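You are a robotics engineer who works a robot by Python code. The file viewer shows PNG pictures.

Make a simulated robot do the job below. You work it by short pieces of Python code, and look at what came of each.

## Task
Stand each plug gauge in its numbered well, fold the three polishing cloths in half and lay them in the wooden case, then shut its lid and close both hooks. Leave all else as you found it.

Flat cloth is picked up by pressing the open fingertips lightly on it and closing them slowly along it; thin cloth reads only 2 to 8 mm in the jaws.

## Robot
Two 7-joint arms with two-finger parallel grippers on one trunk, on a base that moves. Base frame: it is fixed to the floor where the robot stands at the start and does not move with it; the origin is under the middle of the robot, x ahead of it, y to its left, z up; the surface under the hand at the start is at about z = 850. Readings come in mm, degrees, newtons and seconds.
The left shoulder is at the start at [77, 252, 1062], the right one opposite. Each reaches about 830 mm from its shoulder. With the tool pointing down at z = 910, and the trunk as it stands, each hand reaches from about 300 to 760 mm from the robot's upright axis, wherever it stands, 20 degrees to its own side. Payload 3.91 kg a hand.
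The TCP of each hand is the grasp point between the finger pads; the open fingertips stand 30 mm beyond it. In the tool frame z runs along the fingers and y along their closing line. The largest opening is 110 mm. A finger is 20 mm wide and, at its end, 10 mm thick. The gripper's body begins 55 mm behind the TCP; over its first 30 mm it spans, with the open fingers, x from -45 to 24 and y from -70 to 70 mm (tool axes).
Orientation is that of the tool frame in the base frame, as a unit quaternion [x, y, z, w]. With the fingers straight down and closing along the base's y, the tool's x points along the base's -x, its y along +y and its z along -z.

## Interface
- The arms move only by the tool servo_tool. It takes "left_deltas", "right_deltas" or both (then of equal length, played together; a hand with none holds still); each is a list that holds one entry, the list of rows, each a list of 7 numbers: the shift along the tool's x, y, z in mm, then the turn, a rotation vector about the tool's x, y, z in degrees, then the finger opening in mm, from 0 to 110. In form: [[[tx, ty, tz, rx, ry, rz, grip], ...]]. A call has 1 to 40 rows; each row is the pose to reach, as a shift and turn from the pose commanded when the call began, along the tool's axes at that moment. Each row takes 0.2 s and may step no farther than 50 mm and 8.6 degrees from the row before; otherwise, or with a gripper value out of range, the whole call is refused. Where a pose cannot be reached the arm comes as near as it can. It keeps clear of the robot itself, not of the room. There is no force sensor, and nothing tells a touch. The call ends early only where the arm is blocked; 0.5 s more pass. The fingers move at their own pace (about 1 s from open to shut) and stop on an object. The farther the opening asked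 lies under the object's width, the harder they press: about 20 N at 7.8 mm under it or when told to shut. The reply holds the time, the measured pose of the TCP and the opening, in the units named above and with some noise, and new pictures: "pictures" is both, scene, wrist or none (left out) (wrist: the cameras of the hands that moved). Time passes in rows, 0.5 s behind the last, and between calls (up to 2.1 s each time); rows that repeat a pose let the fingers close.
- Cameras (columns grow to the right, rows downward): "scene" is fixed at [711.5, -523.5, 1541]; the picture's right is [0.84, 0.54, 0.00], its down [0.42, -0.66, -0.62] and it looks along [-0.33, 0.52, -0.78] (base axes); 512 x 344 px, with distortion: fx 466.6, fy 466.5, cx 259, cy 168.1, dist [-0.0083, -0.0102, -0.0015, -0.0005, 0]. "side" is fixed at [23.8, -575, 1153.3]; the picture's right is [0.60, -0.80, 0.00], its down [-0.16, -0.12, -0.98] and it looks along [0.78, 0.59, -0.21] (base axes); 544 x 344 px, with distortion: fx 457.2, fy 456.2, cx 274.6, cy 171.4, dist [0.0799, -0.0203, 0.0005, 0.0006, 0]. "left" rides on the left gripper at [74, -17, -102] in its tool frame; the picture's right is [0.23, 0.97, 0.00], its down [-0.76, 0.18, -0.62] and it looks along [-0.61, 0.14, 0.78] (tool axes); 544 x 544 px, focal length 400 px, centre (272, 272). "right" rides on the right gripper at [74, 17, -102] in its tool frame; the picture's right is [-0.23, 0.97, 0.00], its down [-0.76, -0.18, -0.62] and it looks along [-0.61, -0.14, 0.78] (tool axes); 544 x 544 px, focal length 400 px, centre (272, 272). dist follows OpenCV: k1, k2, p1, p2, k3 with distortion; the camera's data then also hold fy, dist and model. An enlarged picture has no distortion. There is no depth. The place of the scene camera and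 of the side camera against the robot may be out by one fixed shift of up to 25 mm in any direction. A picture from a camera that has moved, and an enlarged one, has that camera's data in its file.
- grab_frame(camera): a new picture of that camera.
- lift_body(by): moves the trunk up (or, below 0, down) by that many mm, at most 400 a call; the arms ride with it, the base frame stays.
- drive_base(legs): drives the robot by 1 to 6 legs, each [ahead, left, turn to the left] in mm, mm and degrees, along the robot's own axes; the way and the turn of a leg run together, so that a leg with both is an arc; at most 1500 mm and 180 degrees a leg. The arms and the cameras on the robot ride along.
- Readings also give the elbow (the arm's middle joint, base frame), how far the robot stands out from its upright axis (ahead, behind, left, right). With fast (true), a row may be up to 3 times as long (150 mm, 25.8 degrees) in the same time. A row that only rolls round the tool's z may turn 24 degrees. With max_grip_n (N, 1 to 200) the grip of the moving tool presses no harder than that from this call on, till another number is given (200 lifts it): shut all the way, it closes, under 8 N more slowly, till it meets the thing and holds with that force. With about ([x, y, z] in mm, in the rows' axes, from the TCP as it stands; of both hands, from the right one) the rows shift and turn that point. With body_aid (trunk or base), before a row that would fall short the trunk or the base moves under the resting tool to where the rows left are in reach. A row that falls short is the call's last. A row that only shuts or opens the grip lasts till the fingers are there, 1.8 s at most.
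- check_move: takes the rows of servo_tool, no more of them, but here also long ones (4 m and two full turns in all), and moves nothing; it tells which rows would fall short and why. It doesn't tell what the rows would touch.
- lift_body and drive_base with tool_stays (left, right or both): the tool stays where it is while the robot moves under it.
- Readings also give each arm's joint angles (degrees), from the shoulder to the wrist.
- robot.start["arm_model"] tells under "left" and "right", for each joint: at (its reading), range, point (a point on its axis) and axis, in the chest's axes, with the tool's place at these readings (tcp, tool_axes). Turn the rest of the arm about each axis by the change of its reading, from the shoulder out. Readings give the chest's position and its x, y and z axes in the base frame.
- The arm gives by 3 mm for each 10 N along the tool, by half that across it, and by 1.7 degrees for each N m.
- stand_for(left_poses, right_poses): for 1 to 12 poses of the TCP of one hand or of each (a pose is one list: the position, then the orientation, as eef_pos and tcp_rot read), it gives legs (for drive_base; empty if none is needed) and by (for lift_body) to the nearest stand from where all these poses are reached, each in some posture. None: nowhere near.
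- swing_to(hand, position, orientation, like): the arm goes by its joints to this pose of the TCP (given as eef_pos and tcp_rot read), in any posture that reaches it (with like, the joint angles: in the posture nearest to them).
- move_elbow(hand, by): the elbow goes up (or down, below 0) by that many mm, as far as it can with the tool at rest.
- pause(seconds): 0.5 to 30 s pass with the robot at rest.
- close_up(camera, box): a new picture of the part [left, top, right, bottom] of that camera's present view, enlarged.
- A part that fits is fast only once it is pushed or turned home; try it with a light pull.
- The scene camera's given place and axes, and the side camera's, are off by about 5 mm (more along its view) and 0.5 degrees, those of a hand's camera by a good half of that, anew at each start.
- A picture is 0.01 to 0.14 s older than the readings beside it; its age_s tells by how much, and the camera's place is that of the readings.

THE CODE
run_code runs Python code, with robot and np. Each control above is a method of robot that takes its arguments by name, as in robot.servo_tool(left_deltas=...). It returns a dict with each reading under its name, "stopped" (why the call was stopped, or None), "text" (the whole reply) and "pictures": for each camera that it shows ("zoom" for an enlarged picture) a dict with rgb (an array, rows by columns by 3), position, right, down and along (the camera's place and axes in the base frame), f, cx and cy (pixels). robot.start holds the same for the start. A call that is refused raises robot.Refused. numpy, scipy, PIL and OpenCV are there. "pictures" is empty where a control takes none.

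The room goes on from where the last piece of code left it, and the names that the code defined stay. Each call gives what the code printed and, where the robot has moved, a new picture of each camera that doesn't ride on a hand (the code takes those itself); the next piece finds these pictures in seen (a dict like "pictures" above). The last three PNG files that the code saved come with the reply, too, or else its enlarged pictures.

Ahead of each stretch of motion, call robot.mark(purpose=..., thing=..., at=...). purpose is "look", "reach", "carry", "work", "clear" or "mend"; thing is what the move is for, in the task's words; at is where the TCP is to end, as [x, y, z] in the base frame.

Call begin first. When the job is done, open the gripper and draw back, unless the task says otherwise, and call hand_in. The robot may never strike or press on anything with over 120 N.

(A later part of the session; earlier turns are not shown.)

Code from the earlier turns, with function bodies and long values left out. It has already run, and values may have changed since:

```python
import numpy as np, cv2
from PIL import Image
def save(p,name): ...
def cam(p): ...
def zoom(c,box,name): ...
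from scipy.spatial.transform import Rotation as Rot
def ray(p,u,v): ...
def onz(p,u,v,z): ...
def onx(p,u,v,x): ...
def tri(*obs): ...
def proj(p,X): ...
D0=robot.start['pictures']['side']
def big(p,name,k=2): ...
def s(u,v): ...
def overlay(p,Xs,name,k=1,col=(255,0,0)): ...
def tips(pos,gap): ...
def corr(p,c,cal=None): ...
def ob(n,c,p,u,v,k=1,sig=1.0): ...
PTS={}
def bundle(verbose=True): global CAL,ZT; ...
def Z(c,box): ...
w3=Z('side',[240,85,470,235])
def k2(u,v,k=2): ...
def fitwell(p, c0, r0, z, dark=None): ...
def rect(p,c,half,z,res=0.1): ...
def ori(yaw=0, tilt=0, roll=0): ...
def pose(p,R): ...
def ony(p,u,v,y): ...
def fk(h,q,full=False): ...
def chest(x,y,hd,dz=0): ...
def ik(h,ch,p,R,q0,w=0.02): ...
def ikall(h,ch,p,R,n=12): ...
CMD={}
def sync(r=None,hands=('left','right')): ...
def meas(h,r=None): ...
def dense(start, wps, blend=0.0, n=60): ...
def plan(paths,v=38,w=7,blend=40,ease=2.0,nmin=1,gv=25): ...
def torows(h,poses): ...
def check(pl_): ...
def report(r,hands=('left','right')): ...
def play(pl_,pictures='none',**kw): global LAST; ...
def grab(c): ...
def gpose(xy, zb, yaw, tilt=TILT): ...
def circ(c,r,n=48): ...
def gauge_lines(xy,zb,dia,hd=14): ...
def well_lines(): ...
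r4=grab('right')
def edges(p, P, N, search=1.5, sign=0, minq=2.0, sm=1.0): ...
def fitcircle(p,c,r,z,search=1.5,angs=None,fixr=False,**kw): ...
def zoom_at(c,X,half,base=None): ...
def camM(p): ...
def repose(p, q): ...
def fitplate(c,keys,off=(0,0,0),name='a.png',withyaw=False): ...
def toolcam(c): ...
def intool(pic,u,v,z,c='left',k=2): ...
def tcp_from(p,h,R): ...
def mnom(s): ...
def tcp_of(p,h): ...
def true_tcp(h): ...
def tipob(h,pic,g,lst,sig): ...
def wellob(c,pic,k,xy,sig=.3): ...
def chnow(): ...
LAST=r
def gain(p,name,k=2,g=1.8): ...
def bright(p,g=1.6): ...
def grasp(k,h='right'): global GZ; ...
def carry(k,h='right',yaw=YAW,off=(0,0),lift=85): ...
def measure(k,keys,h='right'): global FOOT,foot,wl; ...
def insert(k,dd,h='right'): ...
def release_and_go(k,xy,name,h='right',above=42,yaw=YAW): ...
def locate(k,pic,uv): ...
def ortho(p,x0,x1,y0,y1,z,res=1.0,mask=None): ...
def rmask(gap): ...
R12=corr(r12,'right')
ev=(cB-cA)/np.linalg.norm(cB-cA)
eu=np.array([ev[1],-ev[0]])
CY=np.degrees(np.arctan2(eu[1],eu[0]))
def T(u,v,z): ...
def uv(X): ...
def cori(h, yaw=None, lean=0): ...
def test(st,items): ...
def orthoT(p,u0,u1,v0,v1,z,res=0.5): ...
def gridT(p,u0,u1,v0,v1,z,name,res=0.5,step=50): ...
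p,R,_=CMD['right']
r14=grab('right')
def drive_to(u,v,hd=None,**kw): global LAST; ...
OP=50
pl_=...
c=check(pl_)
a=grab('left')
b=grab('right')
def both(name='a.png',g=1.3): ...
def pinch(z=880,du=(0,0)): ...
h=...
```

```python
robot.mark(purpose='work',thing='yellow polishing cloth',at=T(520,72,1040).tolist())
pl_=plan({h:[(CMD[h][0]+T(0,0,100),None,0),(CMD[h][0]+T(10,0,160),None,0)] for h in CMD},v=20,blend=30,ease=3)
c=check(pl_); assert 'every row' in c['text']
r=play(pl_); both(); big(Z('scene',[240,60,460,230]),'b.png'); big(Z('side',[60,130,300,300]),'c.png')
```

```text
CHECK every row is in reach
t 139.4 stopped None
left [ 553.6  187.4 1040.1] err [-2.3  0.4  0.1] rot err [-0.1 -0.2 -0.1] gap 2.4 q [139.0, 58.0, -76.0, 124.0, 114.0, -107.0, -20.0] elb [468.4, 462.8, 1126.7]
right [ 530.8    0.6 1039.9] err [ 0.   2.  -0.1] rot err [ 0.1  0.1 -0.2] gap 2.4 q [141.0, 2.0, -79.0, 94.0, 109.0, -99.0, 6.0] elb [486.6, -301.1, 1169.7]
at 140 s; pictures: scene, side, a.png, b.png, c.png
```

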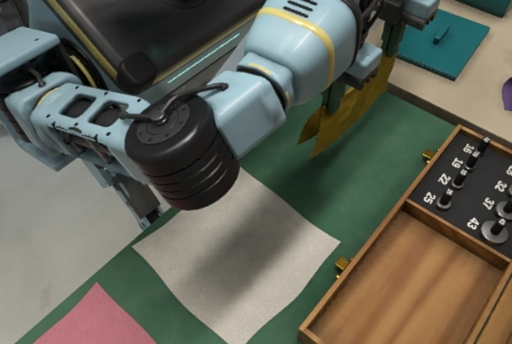

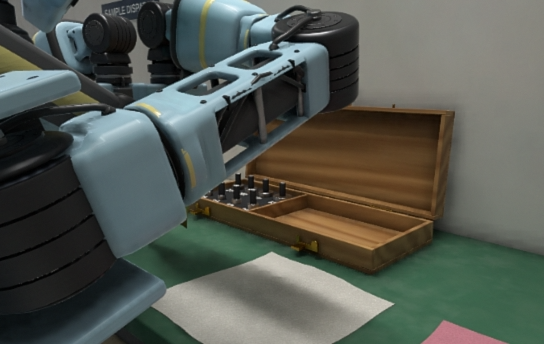

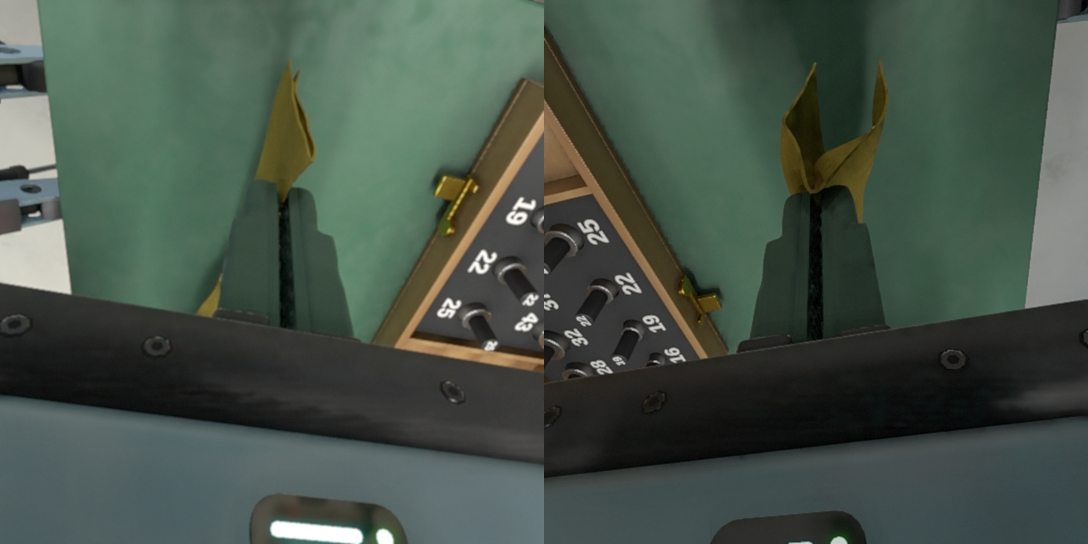

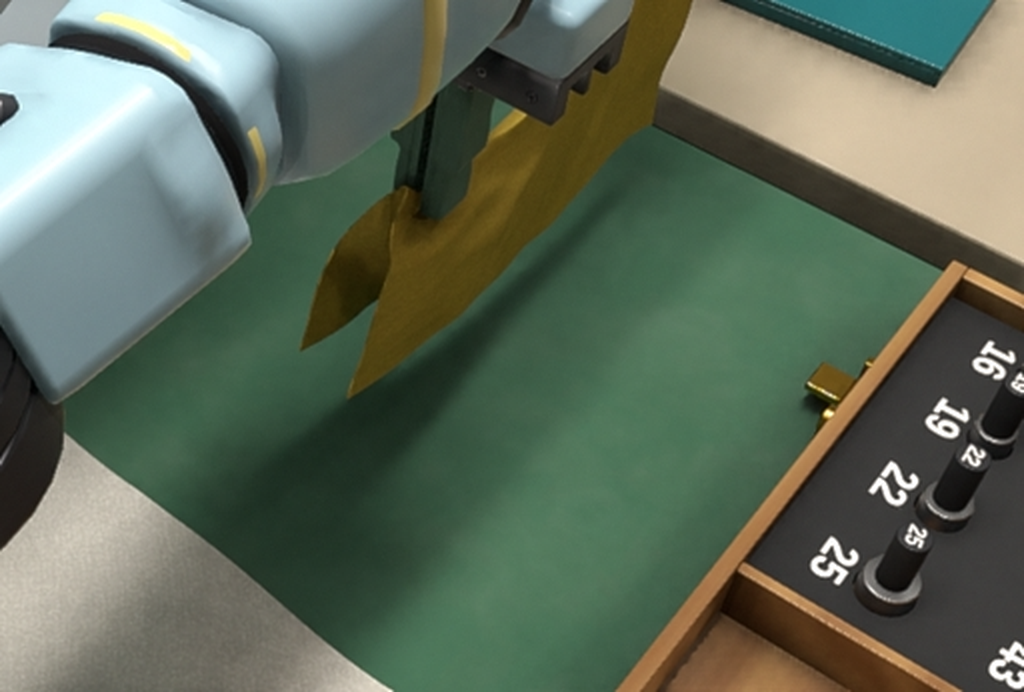

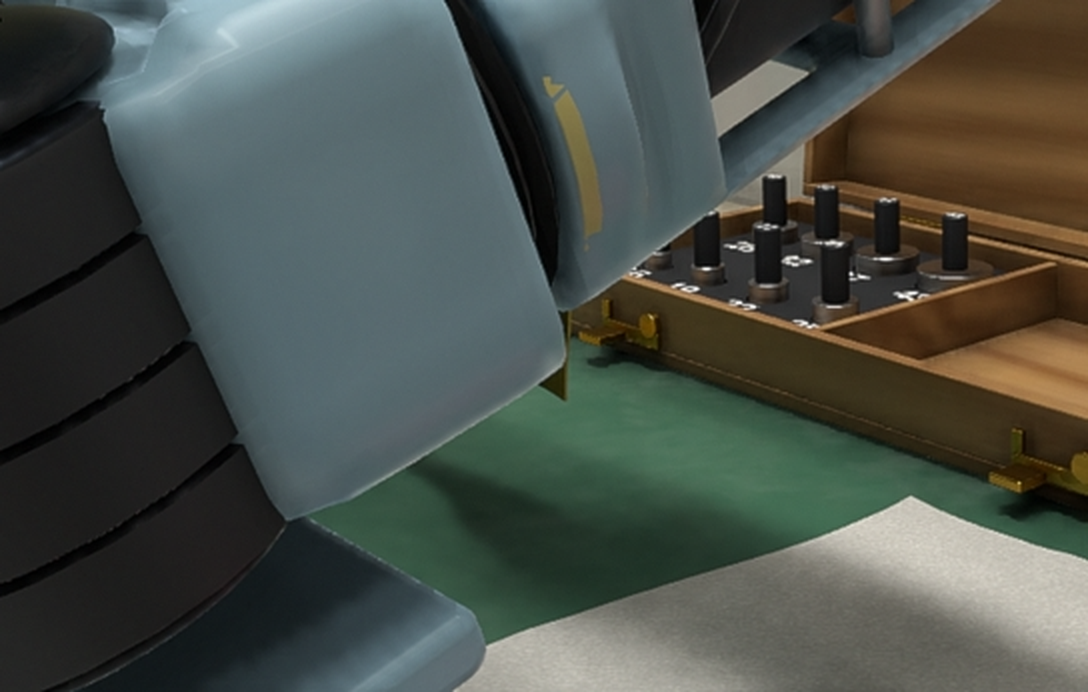

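```python
a=corr(grab('left'),'left'); b=corr(grab('right'),'right'); zs=corr(Z('scene',[240,60,460,230]),'scene')
for n,o in [('far R',((b,271,63),(zs,*k2(349,398)))),('near R',((b,337,63),(zs,*k2(301,350)))),('far L',((a,298,71),(zs,*k2(654,124))))]:
    X,e=tri(*o); print(n,uv(X),e)
print(uv(onz(a,290,59,900)),uv(onz(a,298,71,900)))
R14=corr(r14,'right'); W3=corr(w3,'side')
print('divider',uv(onz(R14,*k2(323,57),893)),uv(onz(R14,*k2(524,508),893)))
R4=corr(r4,'right'); print('right wall inner',uv(onz(R4,*k2(536,2),893)),uv(onz(R4,*k2(482,436),893)),'outer back',uv(onz(R4,*k2(463,447),893)))
print('floor corner',tri((R4,*k2(487,401)),(R4,*k2(487,401)))[0] if 0 else uv(onz(R4,*k2(487,401),860.5)))
```

```text
far R [519.5  41.8 907.4] [0.2, 0.2]
near R [485.8  50.4 907.2] [0.9, 0.9]
far L [530.7 287.4 905.1] [0.6, 0.6]
[525.9 291.4 900. ] [531.7 286.6 900. ]
divider [692.2  83.7 893. ] [871.5  84.2 893. ]
right wall inner [ 718.4 -203.2  893. ] [ 878.  -201.5  893. ] outer back [ 885.  -209.1  893. ]
floor corner [ 878.4 -201.2  860.5]
at 140 s; pictures: 298_zoom.png
```

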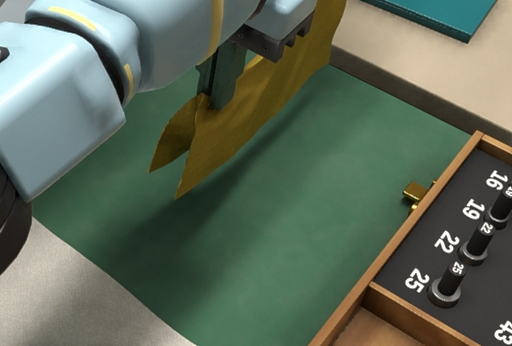

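```python
lz=Z('side',[370,90,470,240]); big(lz,'a.png'); 
big(Z('side',[370,95,460,135]),'b.png')
```

```text
at 140 s; pictures: a.png, b.png
```

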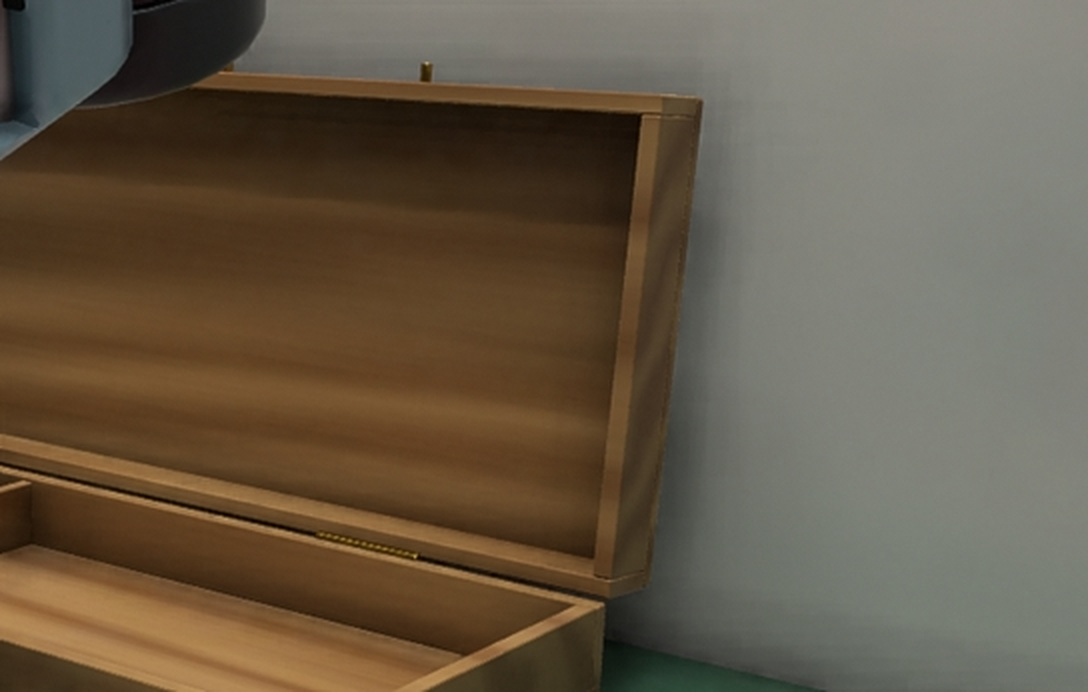

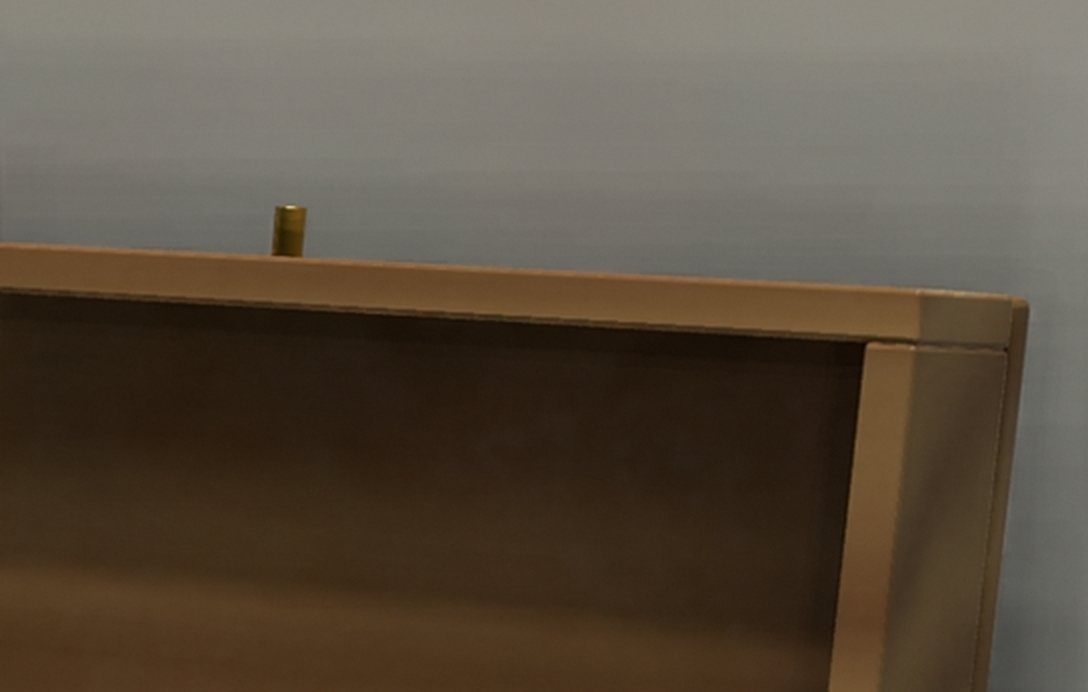

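```python
def onv(p,a,b,v):
    o,d=ray(p,a,b); t=(v-o[:2]@ev)/(d[:2]@ev); return uv(o+d*t)
def onu(p,a,b,u):
    o,d=ray(p,a,b); t=(u-o[:2]@eu)/(d[:2]@eu); return uv(o+d*t)
LZ=corr(lz,'side')
for n,q in [('rim top',(663,97)),('outer top',(703,99)),('rim bottom',(611,598)),('outer bottom',(650,588)),('case back top',(605,603))]: print(n,onv(LZ,*k2(*q),-211))
print('case FR by side',onv(corr(D0,'side'),*k2(746,501),-211),onv(corr(D0,'side'),*k2(745,548),-211))
def tip(h,u,v,z,lean):
    R=cori(h,lean=lean); return (T(u,v,z)-30*R.apply([0,0,1]),R)
def two(seq,half,g=0):
    return {h:[tip(h,u,v+sg*half,z,lean)+(g if len(w)==0 else w[0],) for (u,v,z,lean,*w) in seq] for h,sg in(('left',1),('right',-1))}
VC=-60.5; FL=860.5
half=(uv(CMD['left'][0])[1]-uv(CMD['right'][0])[1])/2; print(half)
pl_=plan(two([(600,VC+10,1014,8),(760,VC,1014,20),(845,VC,990,25),(858,VC,FL+110,25)],half),v=30,blend=50,ease=3)
c=check(pl_); print(len(pl_['left']))
```

```text
rim top [ 904.8 -211.  1092.3]
outer top [ 940.7 -211.  1089.4]
rim bottom [ 888.5 -211.   894.3]
outer bottom [ 923.6 -211.   890.5]
case back top [ 883.5 -211.   893.4]
case FR by side [ 687.6 -211.   892. ] [ 688.3 -211.   853.4]
95.0
CHECK every row is in reach
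19
at 140 s; pictures: scene, side
```

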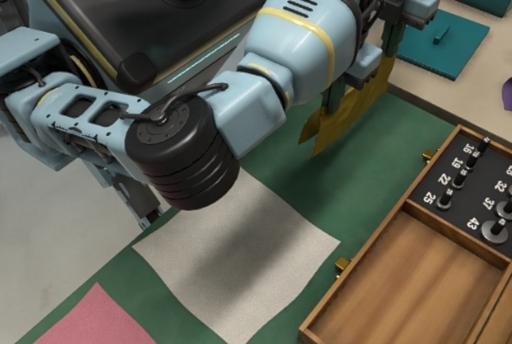

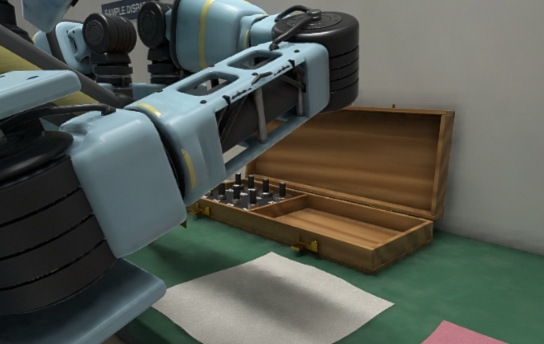

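```python
robot.mark(purpose='carry',thing='yellow polishing cloth',at=tip('right',750,VC-95,FL+14,25)[0].tolist())
r=play(pl_); both(); big(Z('side',[230,130,470,300]),'b.png')
```

```text
t 144.7 stopped None
left [839.8 -82.1 995.2] err [-2.3 -1.  -2.5] rot err [-0.2  0.3 -0.2] gap 2.4 q [134.0, 3.0, -91.0, 50.0, 81.0, -80.0, -42.0] elb [564.0, 163.7, 1124.9]
right [ 815.7 -267.8  998.5] err [-0.5  1.5  0.8] rot err [ 0.3  0.1 -0.1] gap 2.4 q [132.0, 22.0, -87.0, 65.0, 79.0, -82.0, -46.0] elb [475.1, -413.5, 1115.8]
at 145 s; pictures: scene, side, a.png, b.png
```

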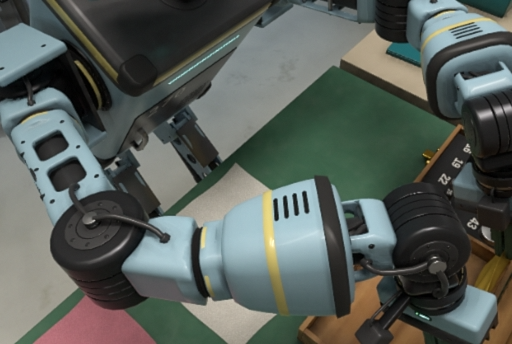

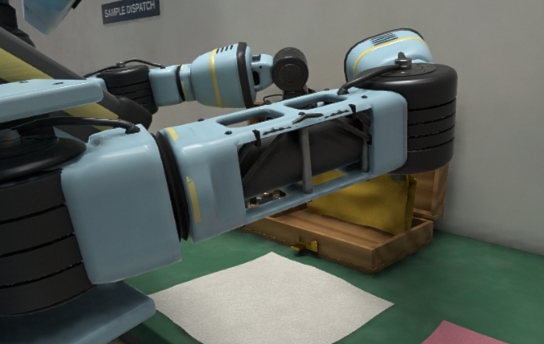

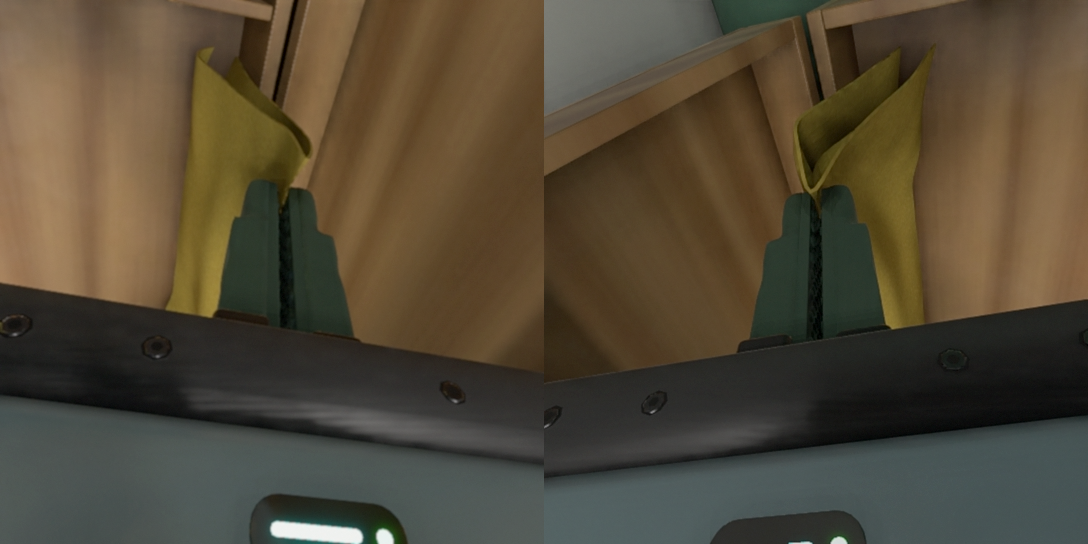

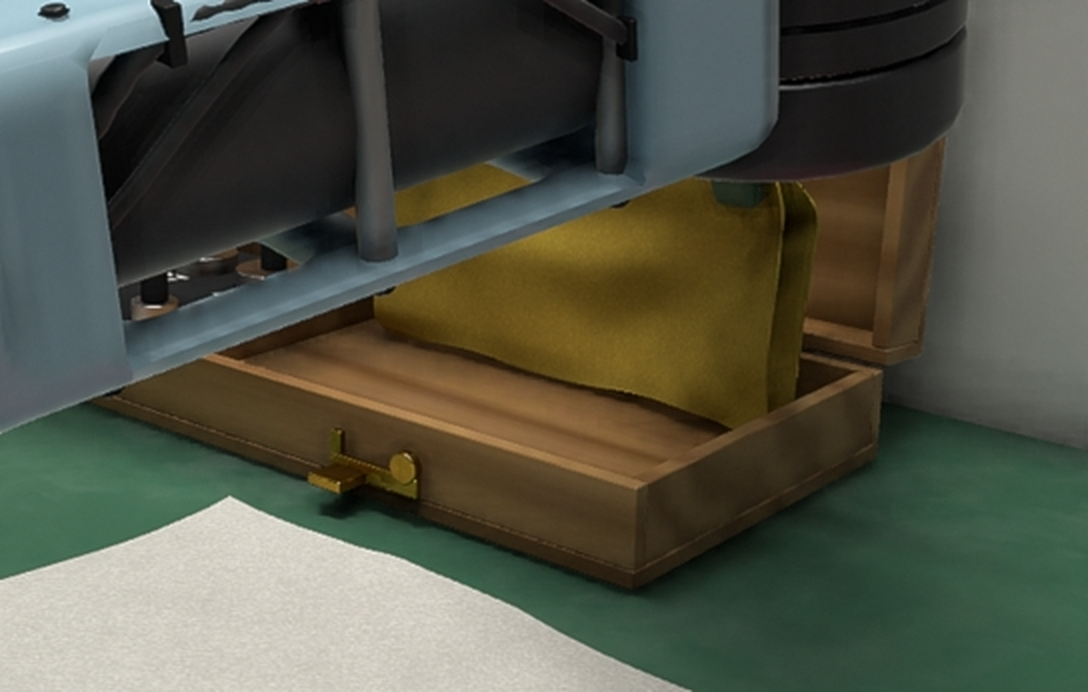

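```python
a=corr(grab('left'),'left'); b=corr(grab('right'),'right')
print([uv(onz(a,*q,866)) for q in ((213,46),(239,58))],[uv(onz(b,*q,866)) for q in ((356,46),(391,43))])
pl_=plan(two([(850,VC,FL+100,25),(818,VC,FL+86,25),(746,VC,FL+15,25)],half),v=14,blend=15,ease=2)
c=check(pl_); assert 'every row' in c['text']
r=play(pl_); both(); big(Z('side',[230,130,470,300]),'b.png'); big(Z('scene',[300,180,512,344]),'c.png')
```

```text
[array([860.8,  65.3, 866. ]), array([875.7,  61.6, 866. ])] [array([ 850.6, -184.6,  866. ]), array([ 833.5, -183.4,  866. ])]
CHECK every row is in reach
t 148.6 stopped None
left [730.7 -64.8 901.1] err [-0.5  1.  -1.6] rot err [-0.2  0.3 -0.2] gap 2.4 q [129.0, 16.0, -96.0, 90.0, 72.0, -79.0, -13.0] elb [575.7, 244.6, 1094.6]
right [ 705.1 -253.7  904. ] err [-0.2  0.3  1.3] rot err [ 0.3  0.1 -0.1] gap 2.4 q [125.0, 36.0, -90.0, 101.0, 70.0, -80.0, -23.0] elb [436.2, -484.4, 1069.5]
at 149 s; pictures: scene, side, a.png, b.png, c.png
```

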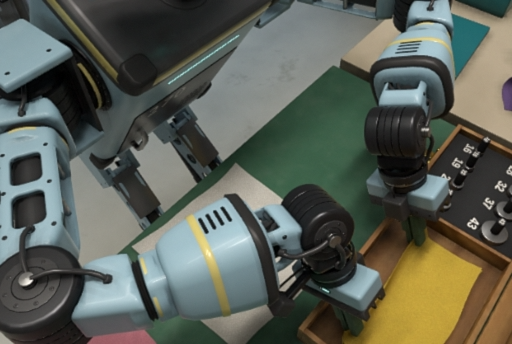

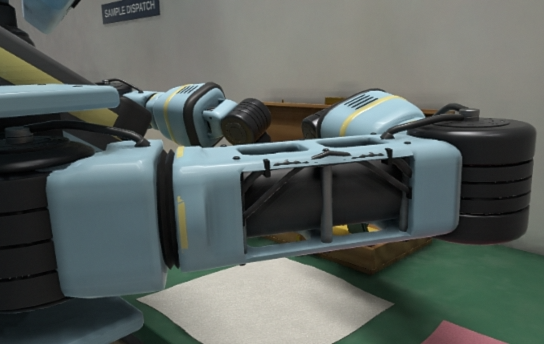

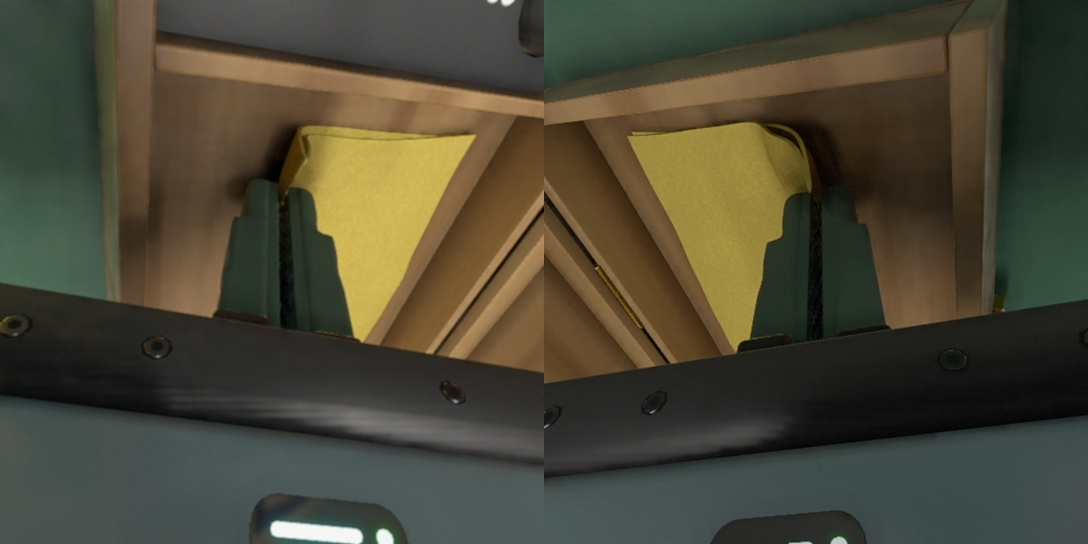

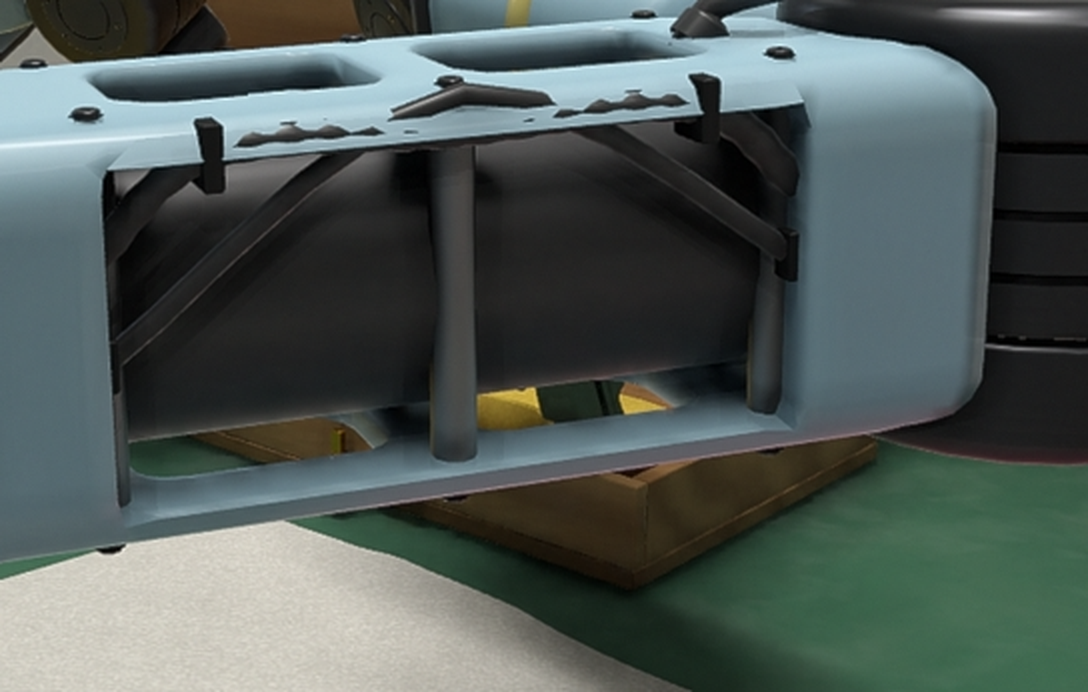

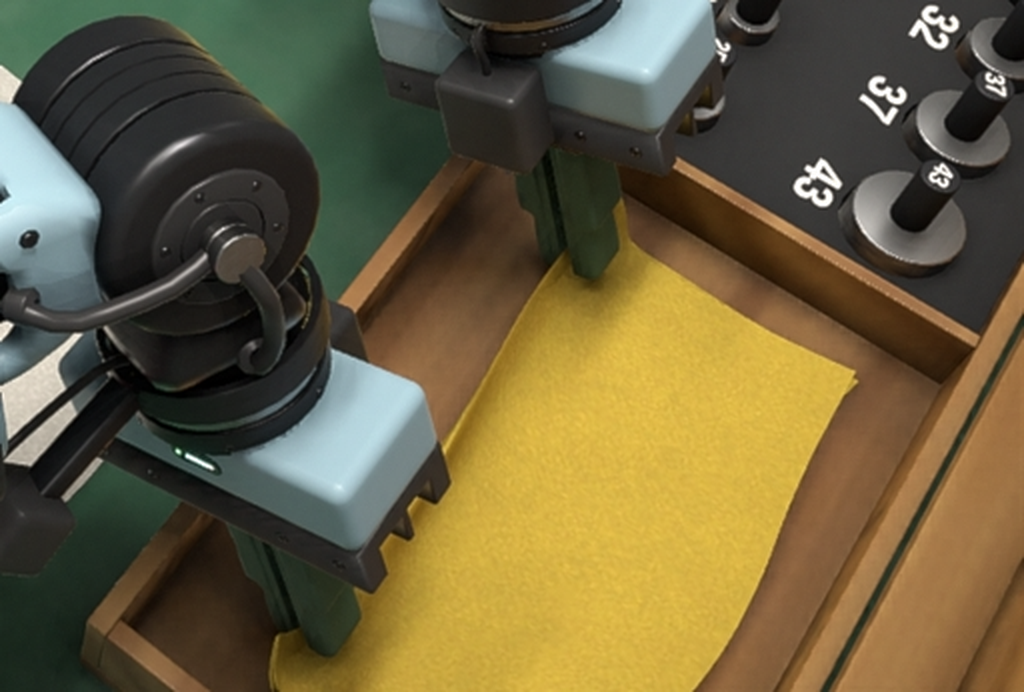

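```python
def let_go(thing):
    robot.mark(purpose='clear',thing=thing,at=(CMD['right'][0]-55*CMD['right'][1].apply([0,0,1])).tolist())
    pl_={}
    for h in CMD:
        p,R,_=CMD[h]; ax=R.apply([0,0,1])
        pl_[h]=[[p,R,12],[p-3*ax,R,24]]+[[p-s*ax,R,26] for s in (10,24,42,55)]
    return play(pl_)
r=let_go('yellow polishing cloth'); both(); big(Z('scene',[300,180,512,344]),'c.png')
```

```text
t 155.3 stopped None
left [706.5 -63.3 950.3] err [-1.7 -0.7 -2.2] rot err [ 0.1 -0.   0. ] gap 25.7 q [133.0, 18.0, -92.0, 95.0, 76.0, -85.0, -11.0] elb [571.8, 251.8, 1118.0]
right [ 682.  -251.3  954.3] err [-0.3 -0.5  1.8] rot err [-0.2  0.  -0.1] gap 26.4 q [130.0, 38.0, -89.0, 106.0, 74.0, -85.0, -22.0] elb [423.8, -491.1, 1097.3]
at 155 s; pictures: scene, side, a.png, c.png
```

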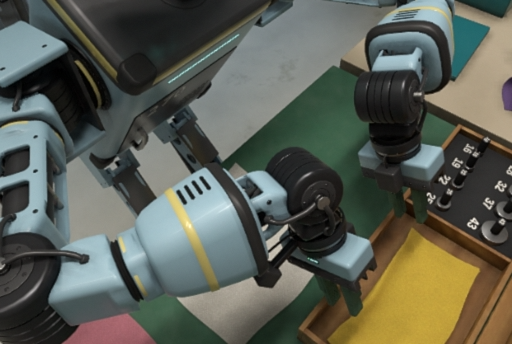

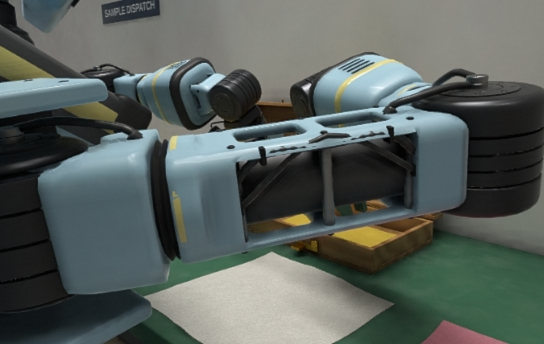

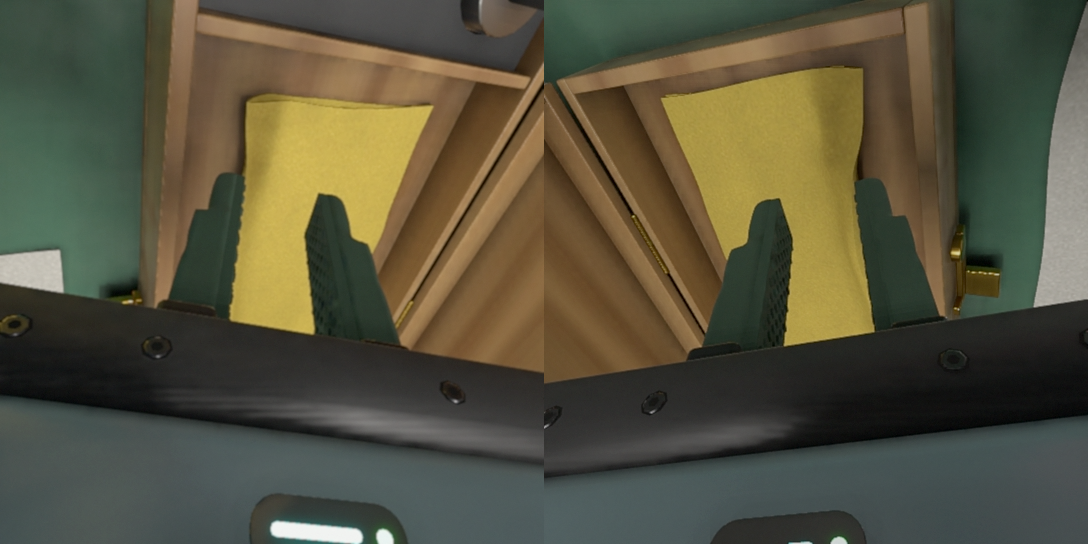

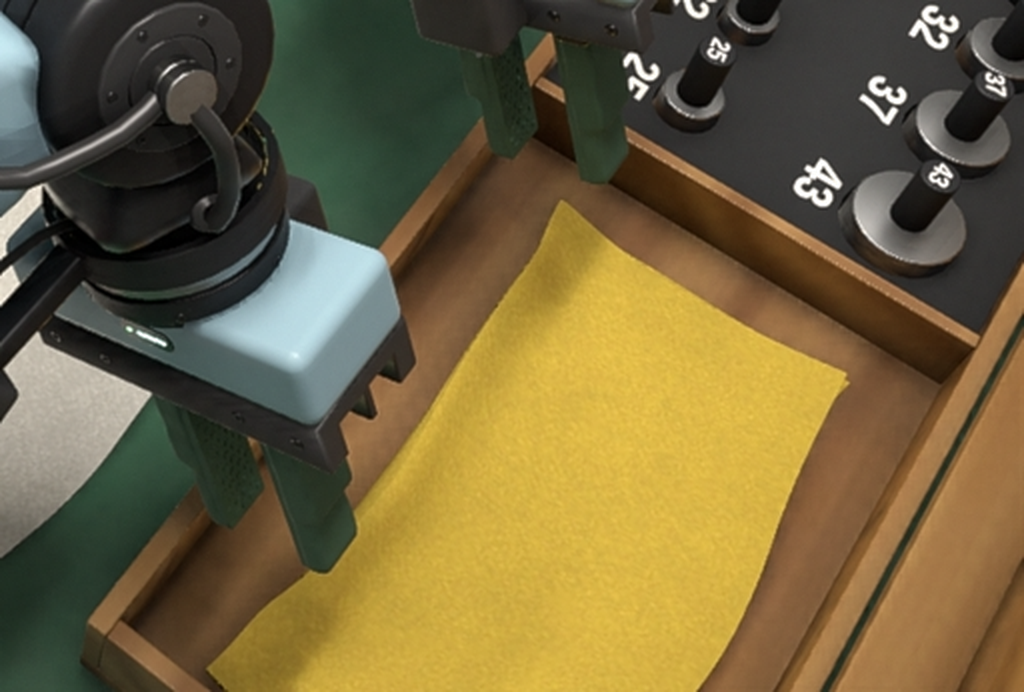

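```python
robot.mark(purpose='reach',thing='white polishing cloth',at=T(509.5,-248,880).tolist())
tgt={'left':(521,-58),'right':(510,-248)}
pl_=plan({h:[(CMD[h][0]+T(-25,-8,12),cori(h,CY,20),30),(T(u+8,v,945),cori(h,CY-3.3),OP),(T(u,v,896),cori(h,CY-3.3),OP)] for h,(u,v) in tgt.items()},v=36,blend=30)
c=check(pl_); assert 'every row' in c['text']
r=play(pl_)
def bias(h): return uv((true_tcp(h)[0]+meas(h)[0])/2-CMD[h][0])
bl,br=bias('left'),bias('right'); print(bl,br)
both('b.png')
r=pinch(880,(-.6*bl[0],-.6*br[0])); both()
```

```text
CHECK every row is in reach
t 158.1 stopped None
left [ 507.2 -128.2  897. ] err [-1.   0.3  1. ] rot err [ 0.2 -0.1  0.1] gap 50.1 q [126.0, 4.0, -90.0, 104.0, 94.0, -90.0, 7.0] elb [571.5, 172.5, 1085.7]
right [ 469.5 -314.6  895.1] err [-1.9  0.6 -0.9] rot err [ 0.1 -0.1 -0.1] gap 50.2 q [124.0, 63.0, -88.0, 136.0, 94.0, -92.0, -15.0] elb [308.7, -579.3, 1070.9]
[-0.9  0.3  1.1] [-3.   0.6 -0.8]
t 167.2 stopped None
left [ 508.  -128.5  881.7] err [-0.8  0.1  1.7] rot err [0. 0. 0.] gap 2.4 q [126.0, 4.0, -92.0, 104.0, 93.0, -88.0, 7.0] elb [573.1, 171.7, 1080.6]
right [ 471.8 -315.1  882.2] err [-1.4  0.3  2.2] rot err [-0.  -0.2 -0.1] gap 8.3 q [123.0, 63.0, -88.0, 135.0, 91.0, -91.0, -15.0] elb [310.5, -576.8, 1064.2]
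at 167 s; pictures: scene, side, b.png, a.png
```

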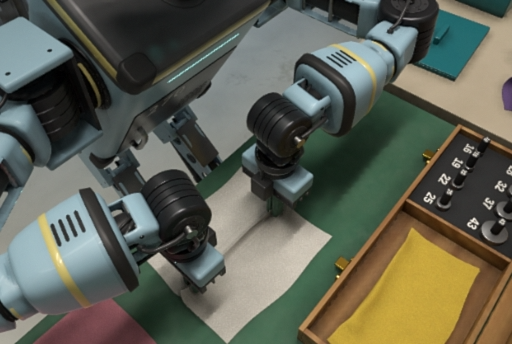

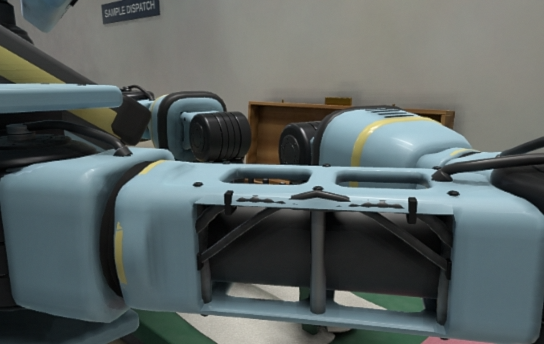

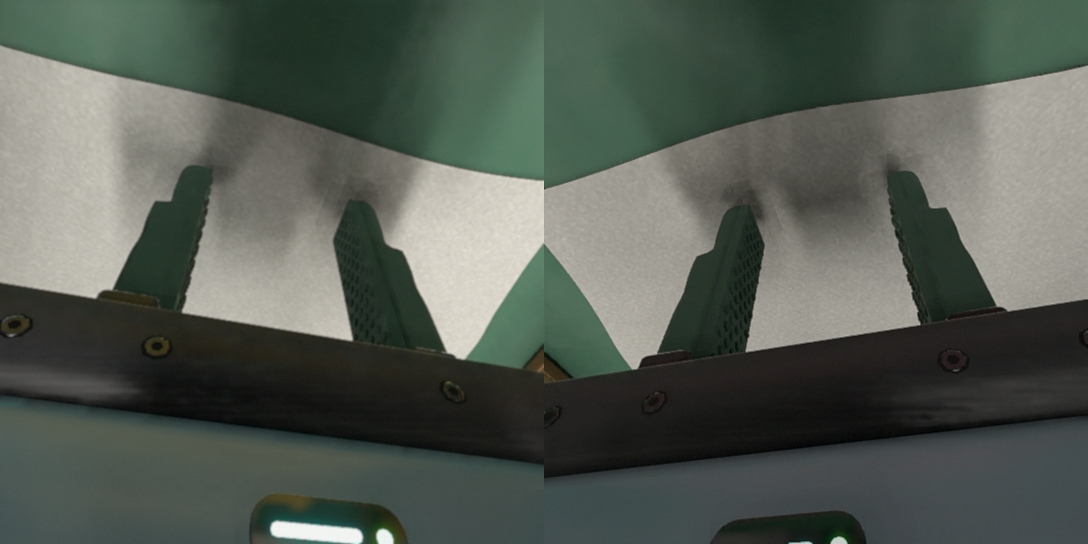

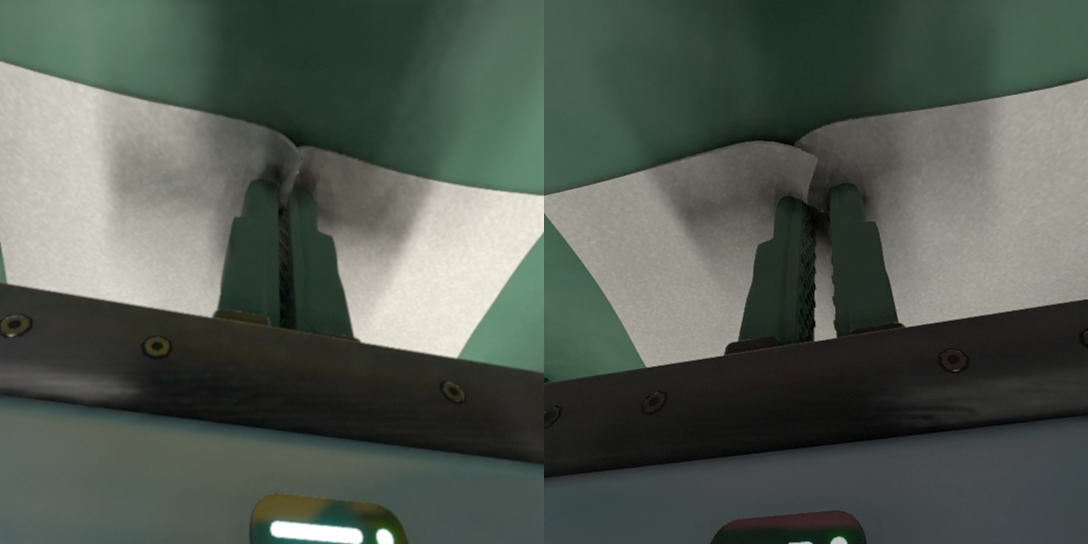

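```python
gain(Z('right',[210,110,330,260]),'a.png',2,1.6); big(Z('scene',[130,190,330,344]),'b.png')
```

```text
at 167 s; pictures: a.png, b.png
```

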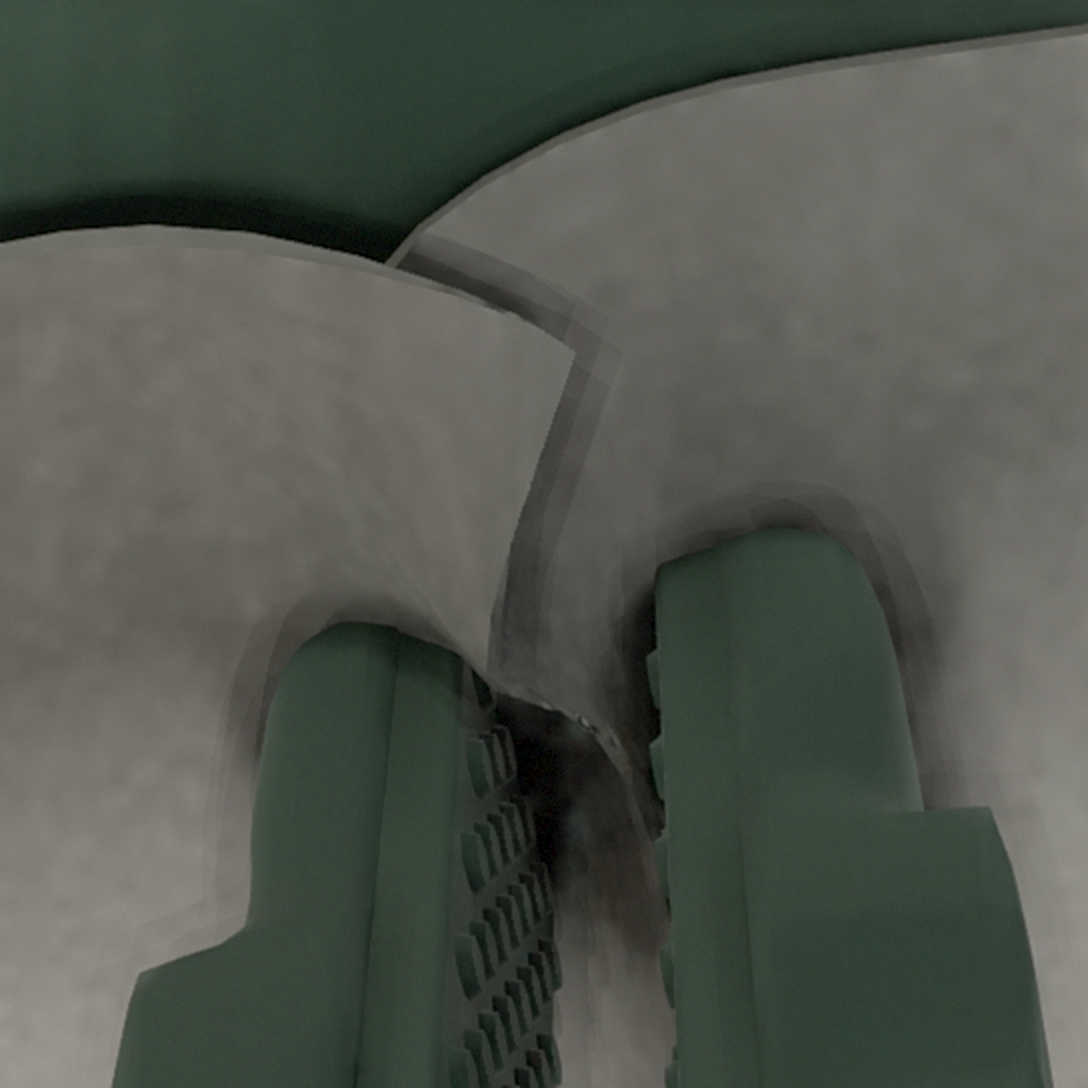

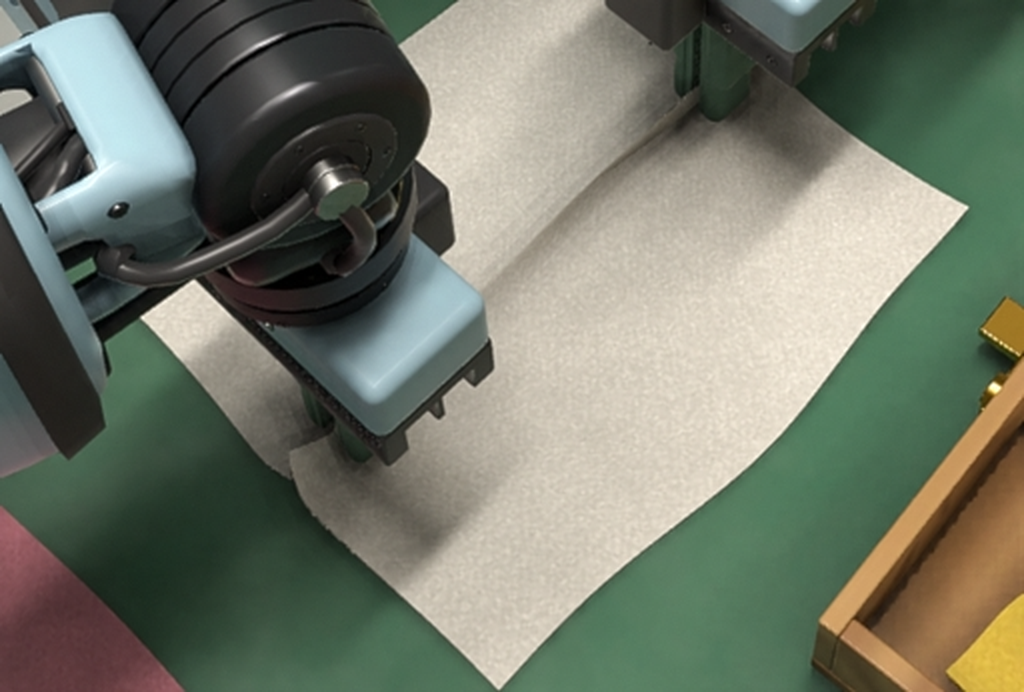

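```python
robot.mark(purpose='work',thing='white polishing cloth',at=T(525,-248,1040).tolist())
pl_=plan({h:[(CMD[h][0]+T(0,0,100),None,0),(CMD[h][0]+T(10,0,160),None,0)] for h in CMD},v=20,blend=30,ease=3)
c=check(pl_); assert 'every row' in c['text']
r=play(pl_); both(); zs=Z('scene',[100,130,380,344]); big(zs,'b.png')
```

```text
CHECK every row is in reach
t 170.1 stopped None
left [ 518.7 -129.8 1038.9] err [ 0.   0.1 -1.1] rot err [ 0.1 -0.1  0.1] gap 2.4 q [139.0, 3.0, -78.0, 94.0, 108.0, -101.0, 2.0] elb [558.1, 167.9, 1162.8]
right [ 481.9 -315.4 1039.5] err [-1.2  1.4 -0.5] rot err [ 0.  -0.  -0.1] gap 2.4 q [141.0, 58.0, -78.0, 124.0, 114.0, -106.0, -16.0] elb [327.3, -563.8, 1130.2]
at 170 s; pictures: scene, side, a.png, b.png
```

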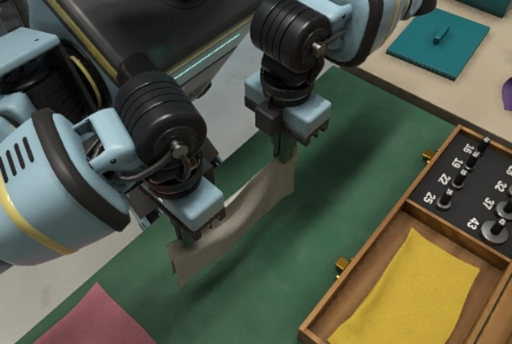

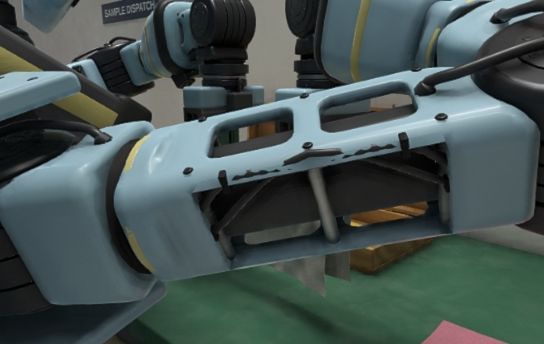

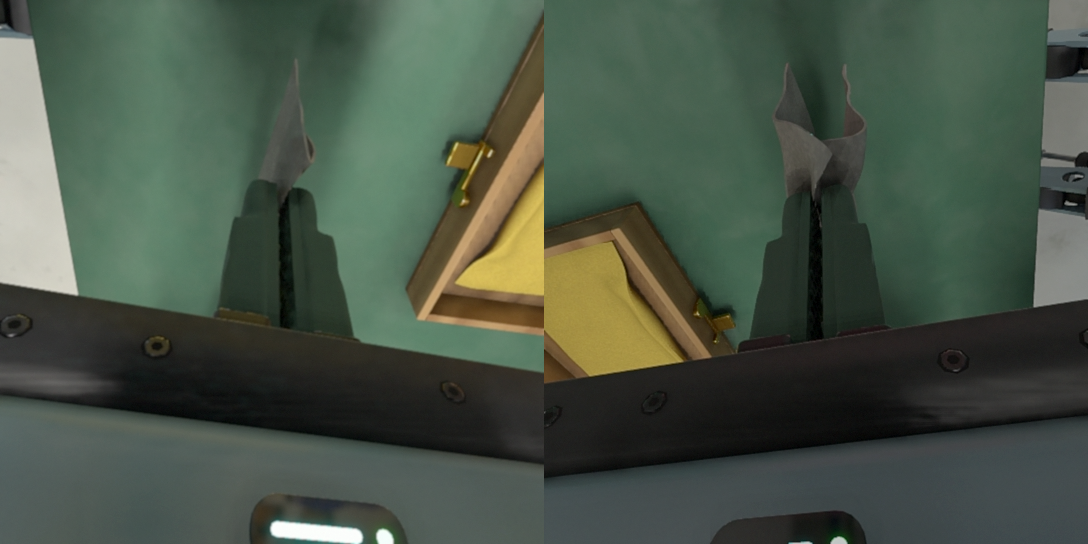

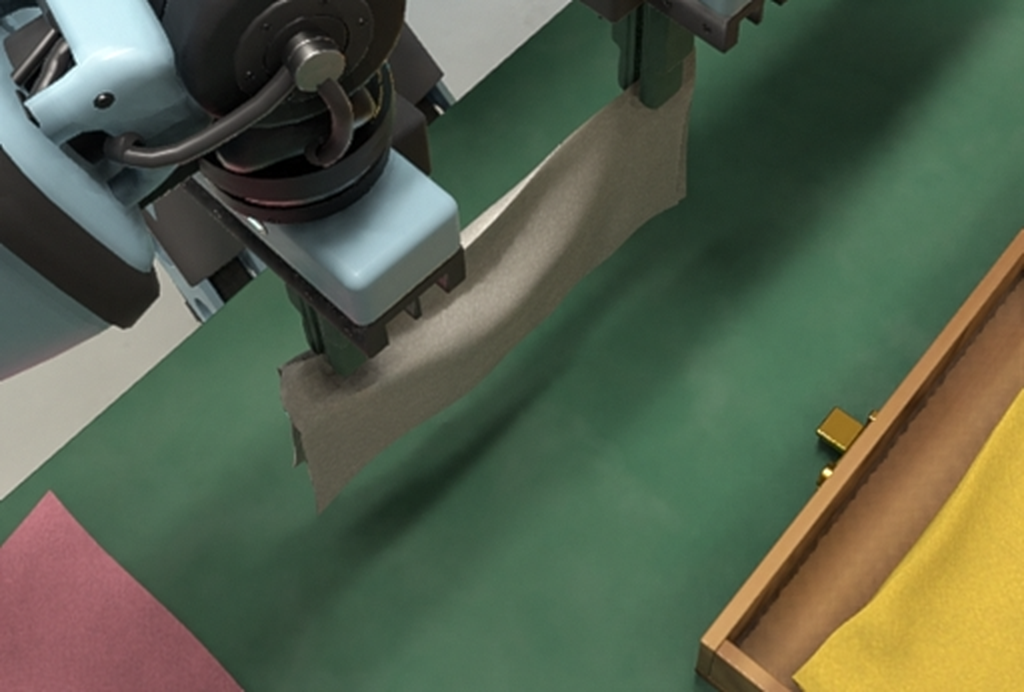

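```python
a=corr(grab('left'),'left'); b=corr(grab('right'),'right'); ZS=corr(zs,'scene')
for n,o in [('far R',((b,243,62),(ZS,*k2(319,513)))),('near R',((b,301,63),(ZS,*k2(296,467)))),('L',((a,296,58),(ZS,*k2(684,199))))]:
    X,e=tri(*o); print(n,uv(X),e)
print('Pnl',uv(onz(ZS,*k2(50,491),852.4)),'Pfr',uv(onz(R12,*k2(274,247),852.4)),'Pfl',uv(PTS['tPfl']))
zc2=corr(Z('scene',[300,180,512,344]),'scene')
gridT(zc2,670,900,-220,110,864,'a.png',.35,25)
print([uv(CMD[h][0]) for h in CMD])
```

```text
far R [ 526.7 -283.1  919.4] [0.8, 0.8]
near R [ 498.9 -272.5  910.8] [0.7, 0.7]
L [536.3 -26.9 892.1] [0.3, 0.3]
Pnl [ 388.7 -346.4  852.4] Pfr [ 640.7 -596.7  852.4] Pfl [ 638.8 -346.8  852. ]
[array([ 531.6,  -58. , 1040. ]), array([ 521.8, -248. , 1040. ])]
at 171 s; pictures: a.png
```

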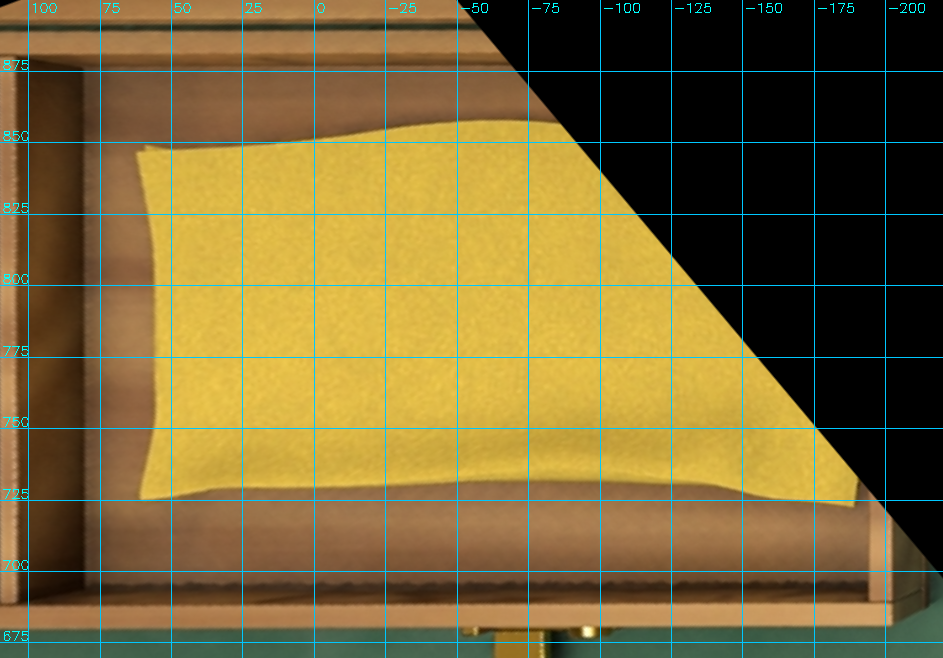

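```python
robot.mark(purpose='carry',thing='white polishing cloth',at=tip('right',742,VC-95,FL+24,25)[0].tolist())
half=np.linalg.norm(CMD['left'][0]-CMD['right'][0])/2; print(half)
pl_=plan(two([(620,VC-8,1022,8),(760,VC,1022,20),(832,VC,1000,23),(842,VC,FL+120,23)],half),v=30,blend=50,ease=3)
c=check(pl_); assert 'every row' in c['text']
r=play(pl_); both(); big(Z('side',[230,130,470,300]),'b.png')
```

```text
95.12607734800567
CHECK every row is in reach
t 174.1 stopped None
left [ 828.   -77.1 1006.8] err [ 0.8  1.8 -1.3] rot err [-0.1  0.  -0.1] gap 2.4 q [133.0, 4.0, -87.0, 53.0, 79.0, -85.0, -40.0] elb [569.7, 173.8, 1127.7]
right [ 801.2 -267.8 1007.6] err [-0.1 -0.4 -0.5] rot err [0.  0.2 0.1] gap 2.4 q [133.0, 23.0, -87.0, 67.0, 80.0, -84.0, -46.0] elb [471.1, -418.0, 1125.3]
at 174 s; pictures: scene, side, a.png, b.png
```

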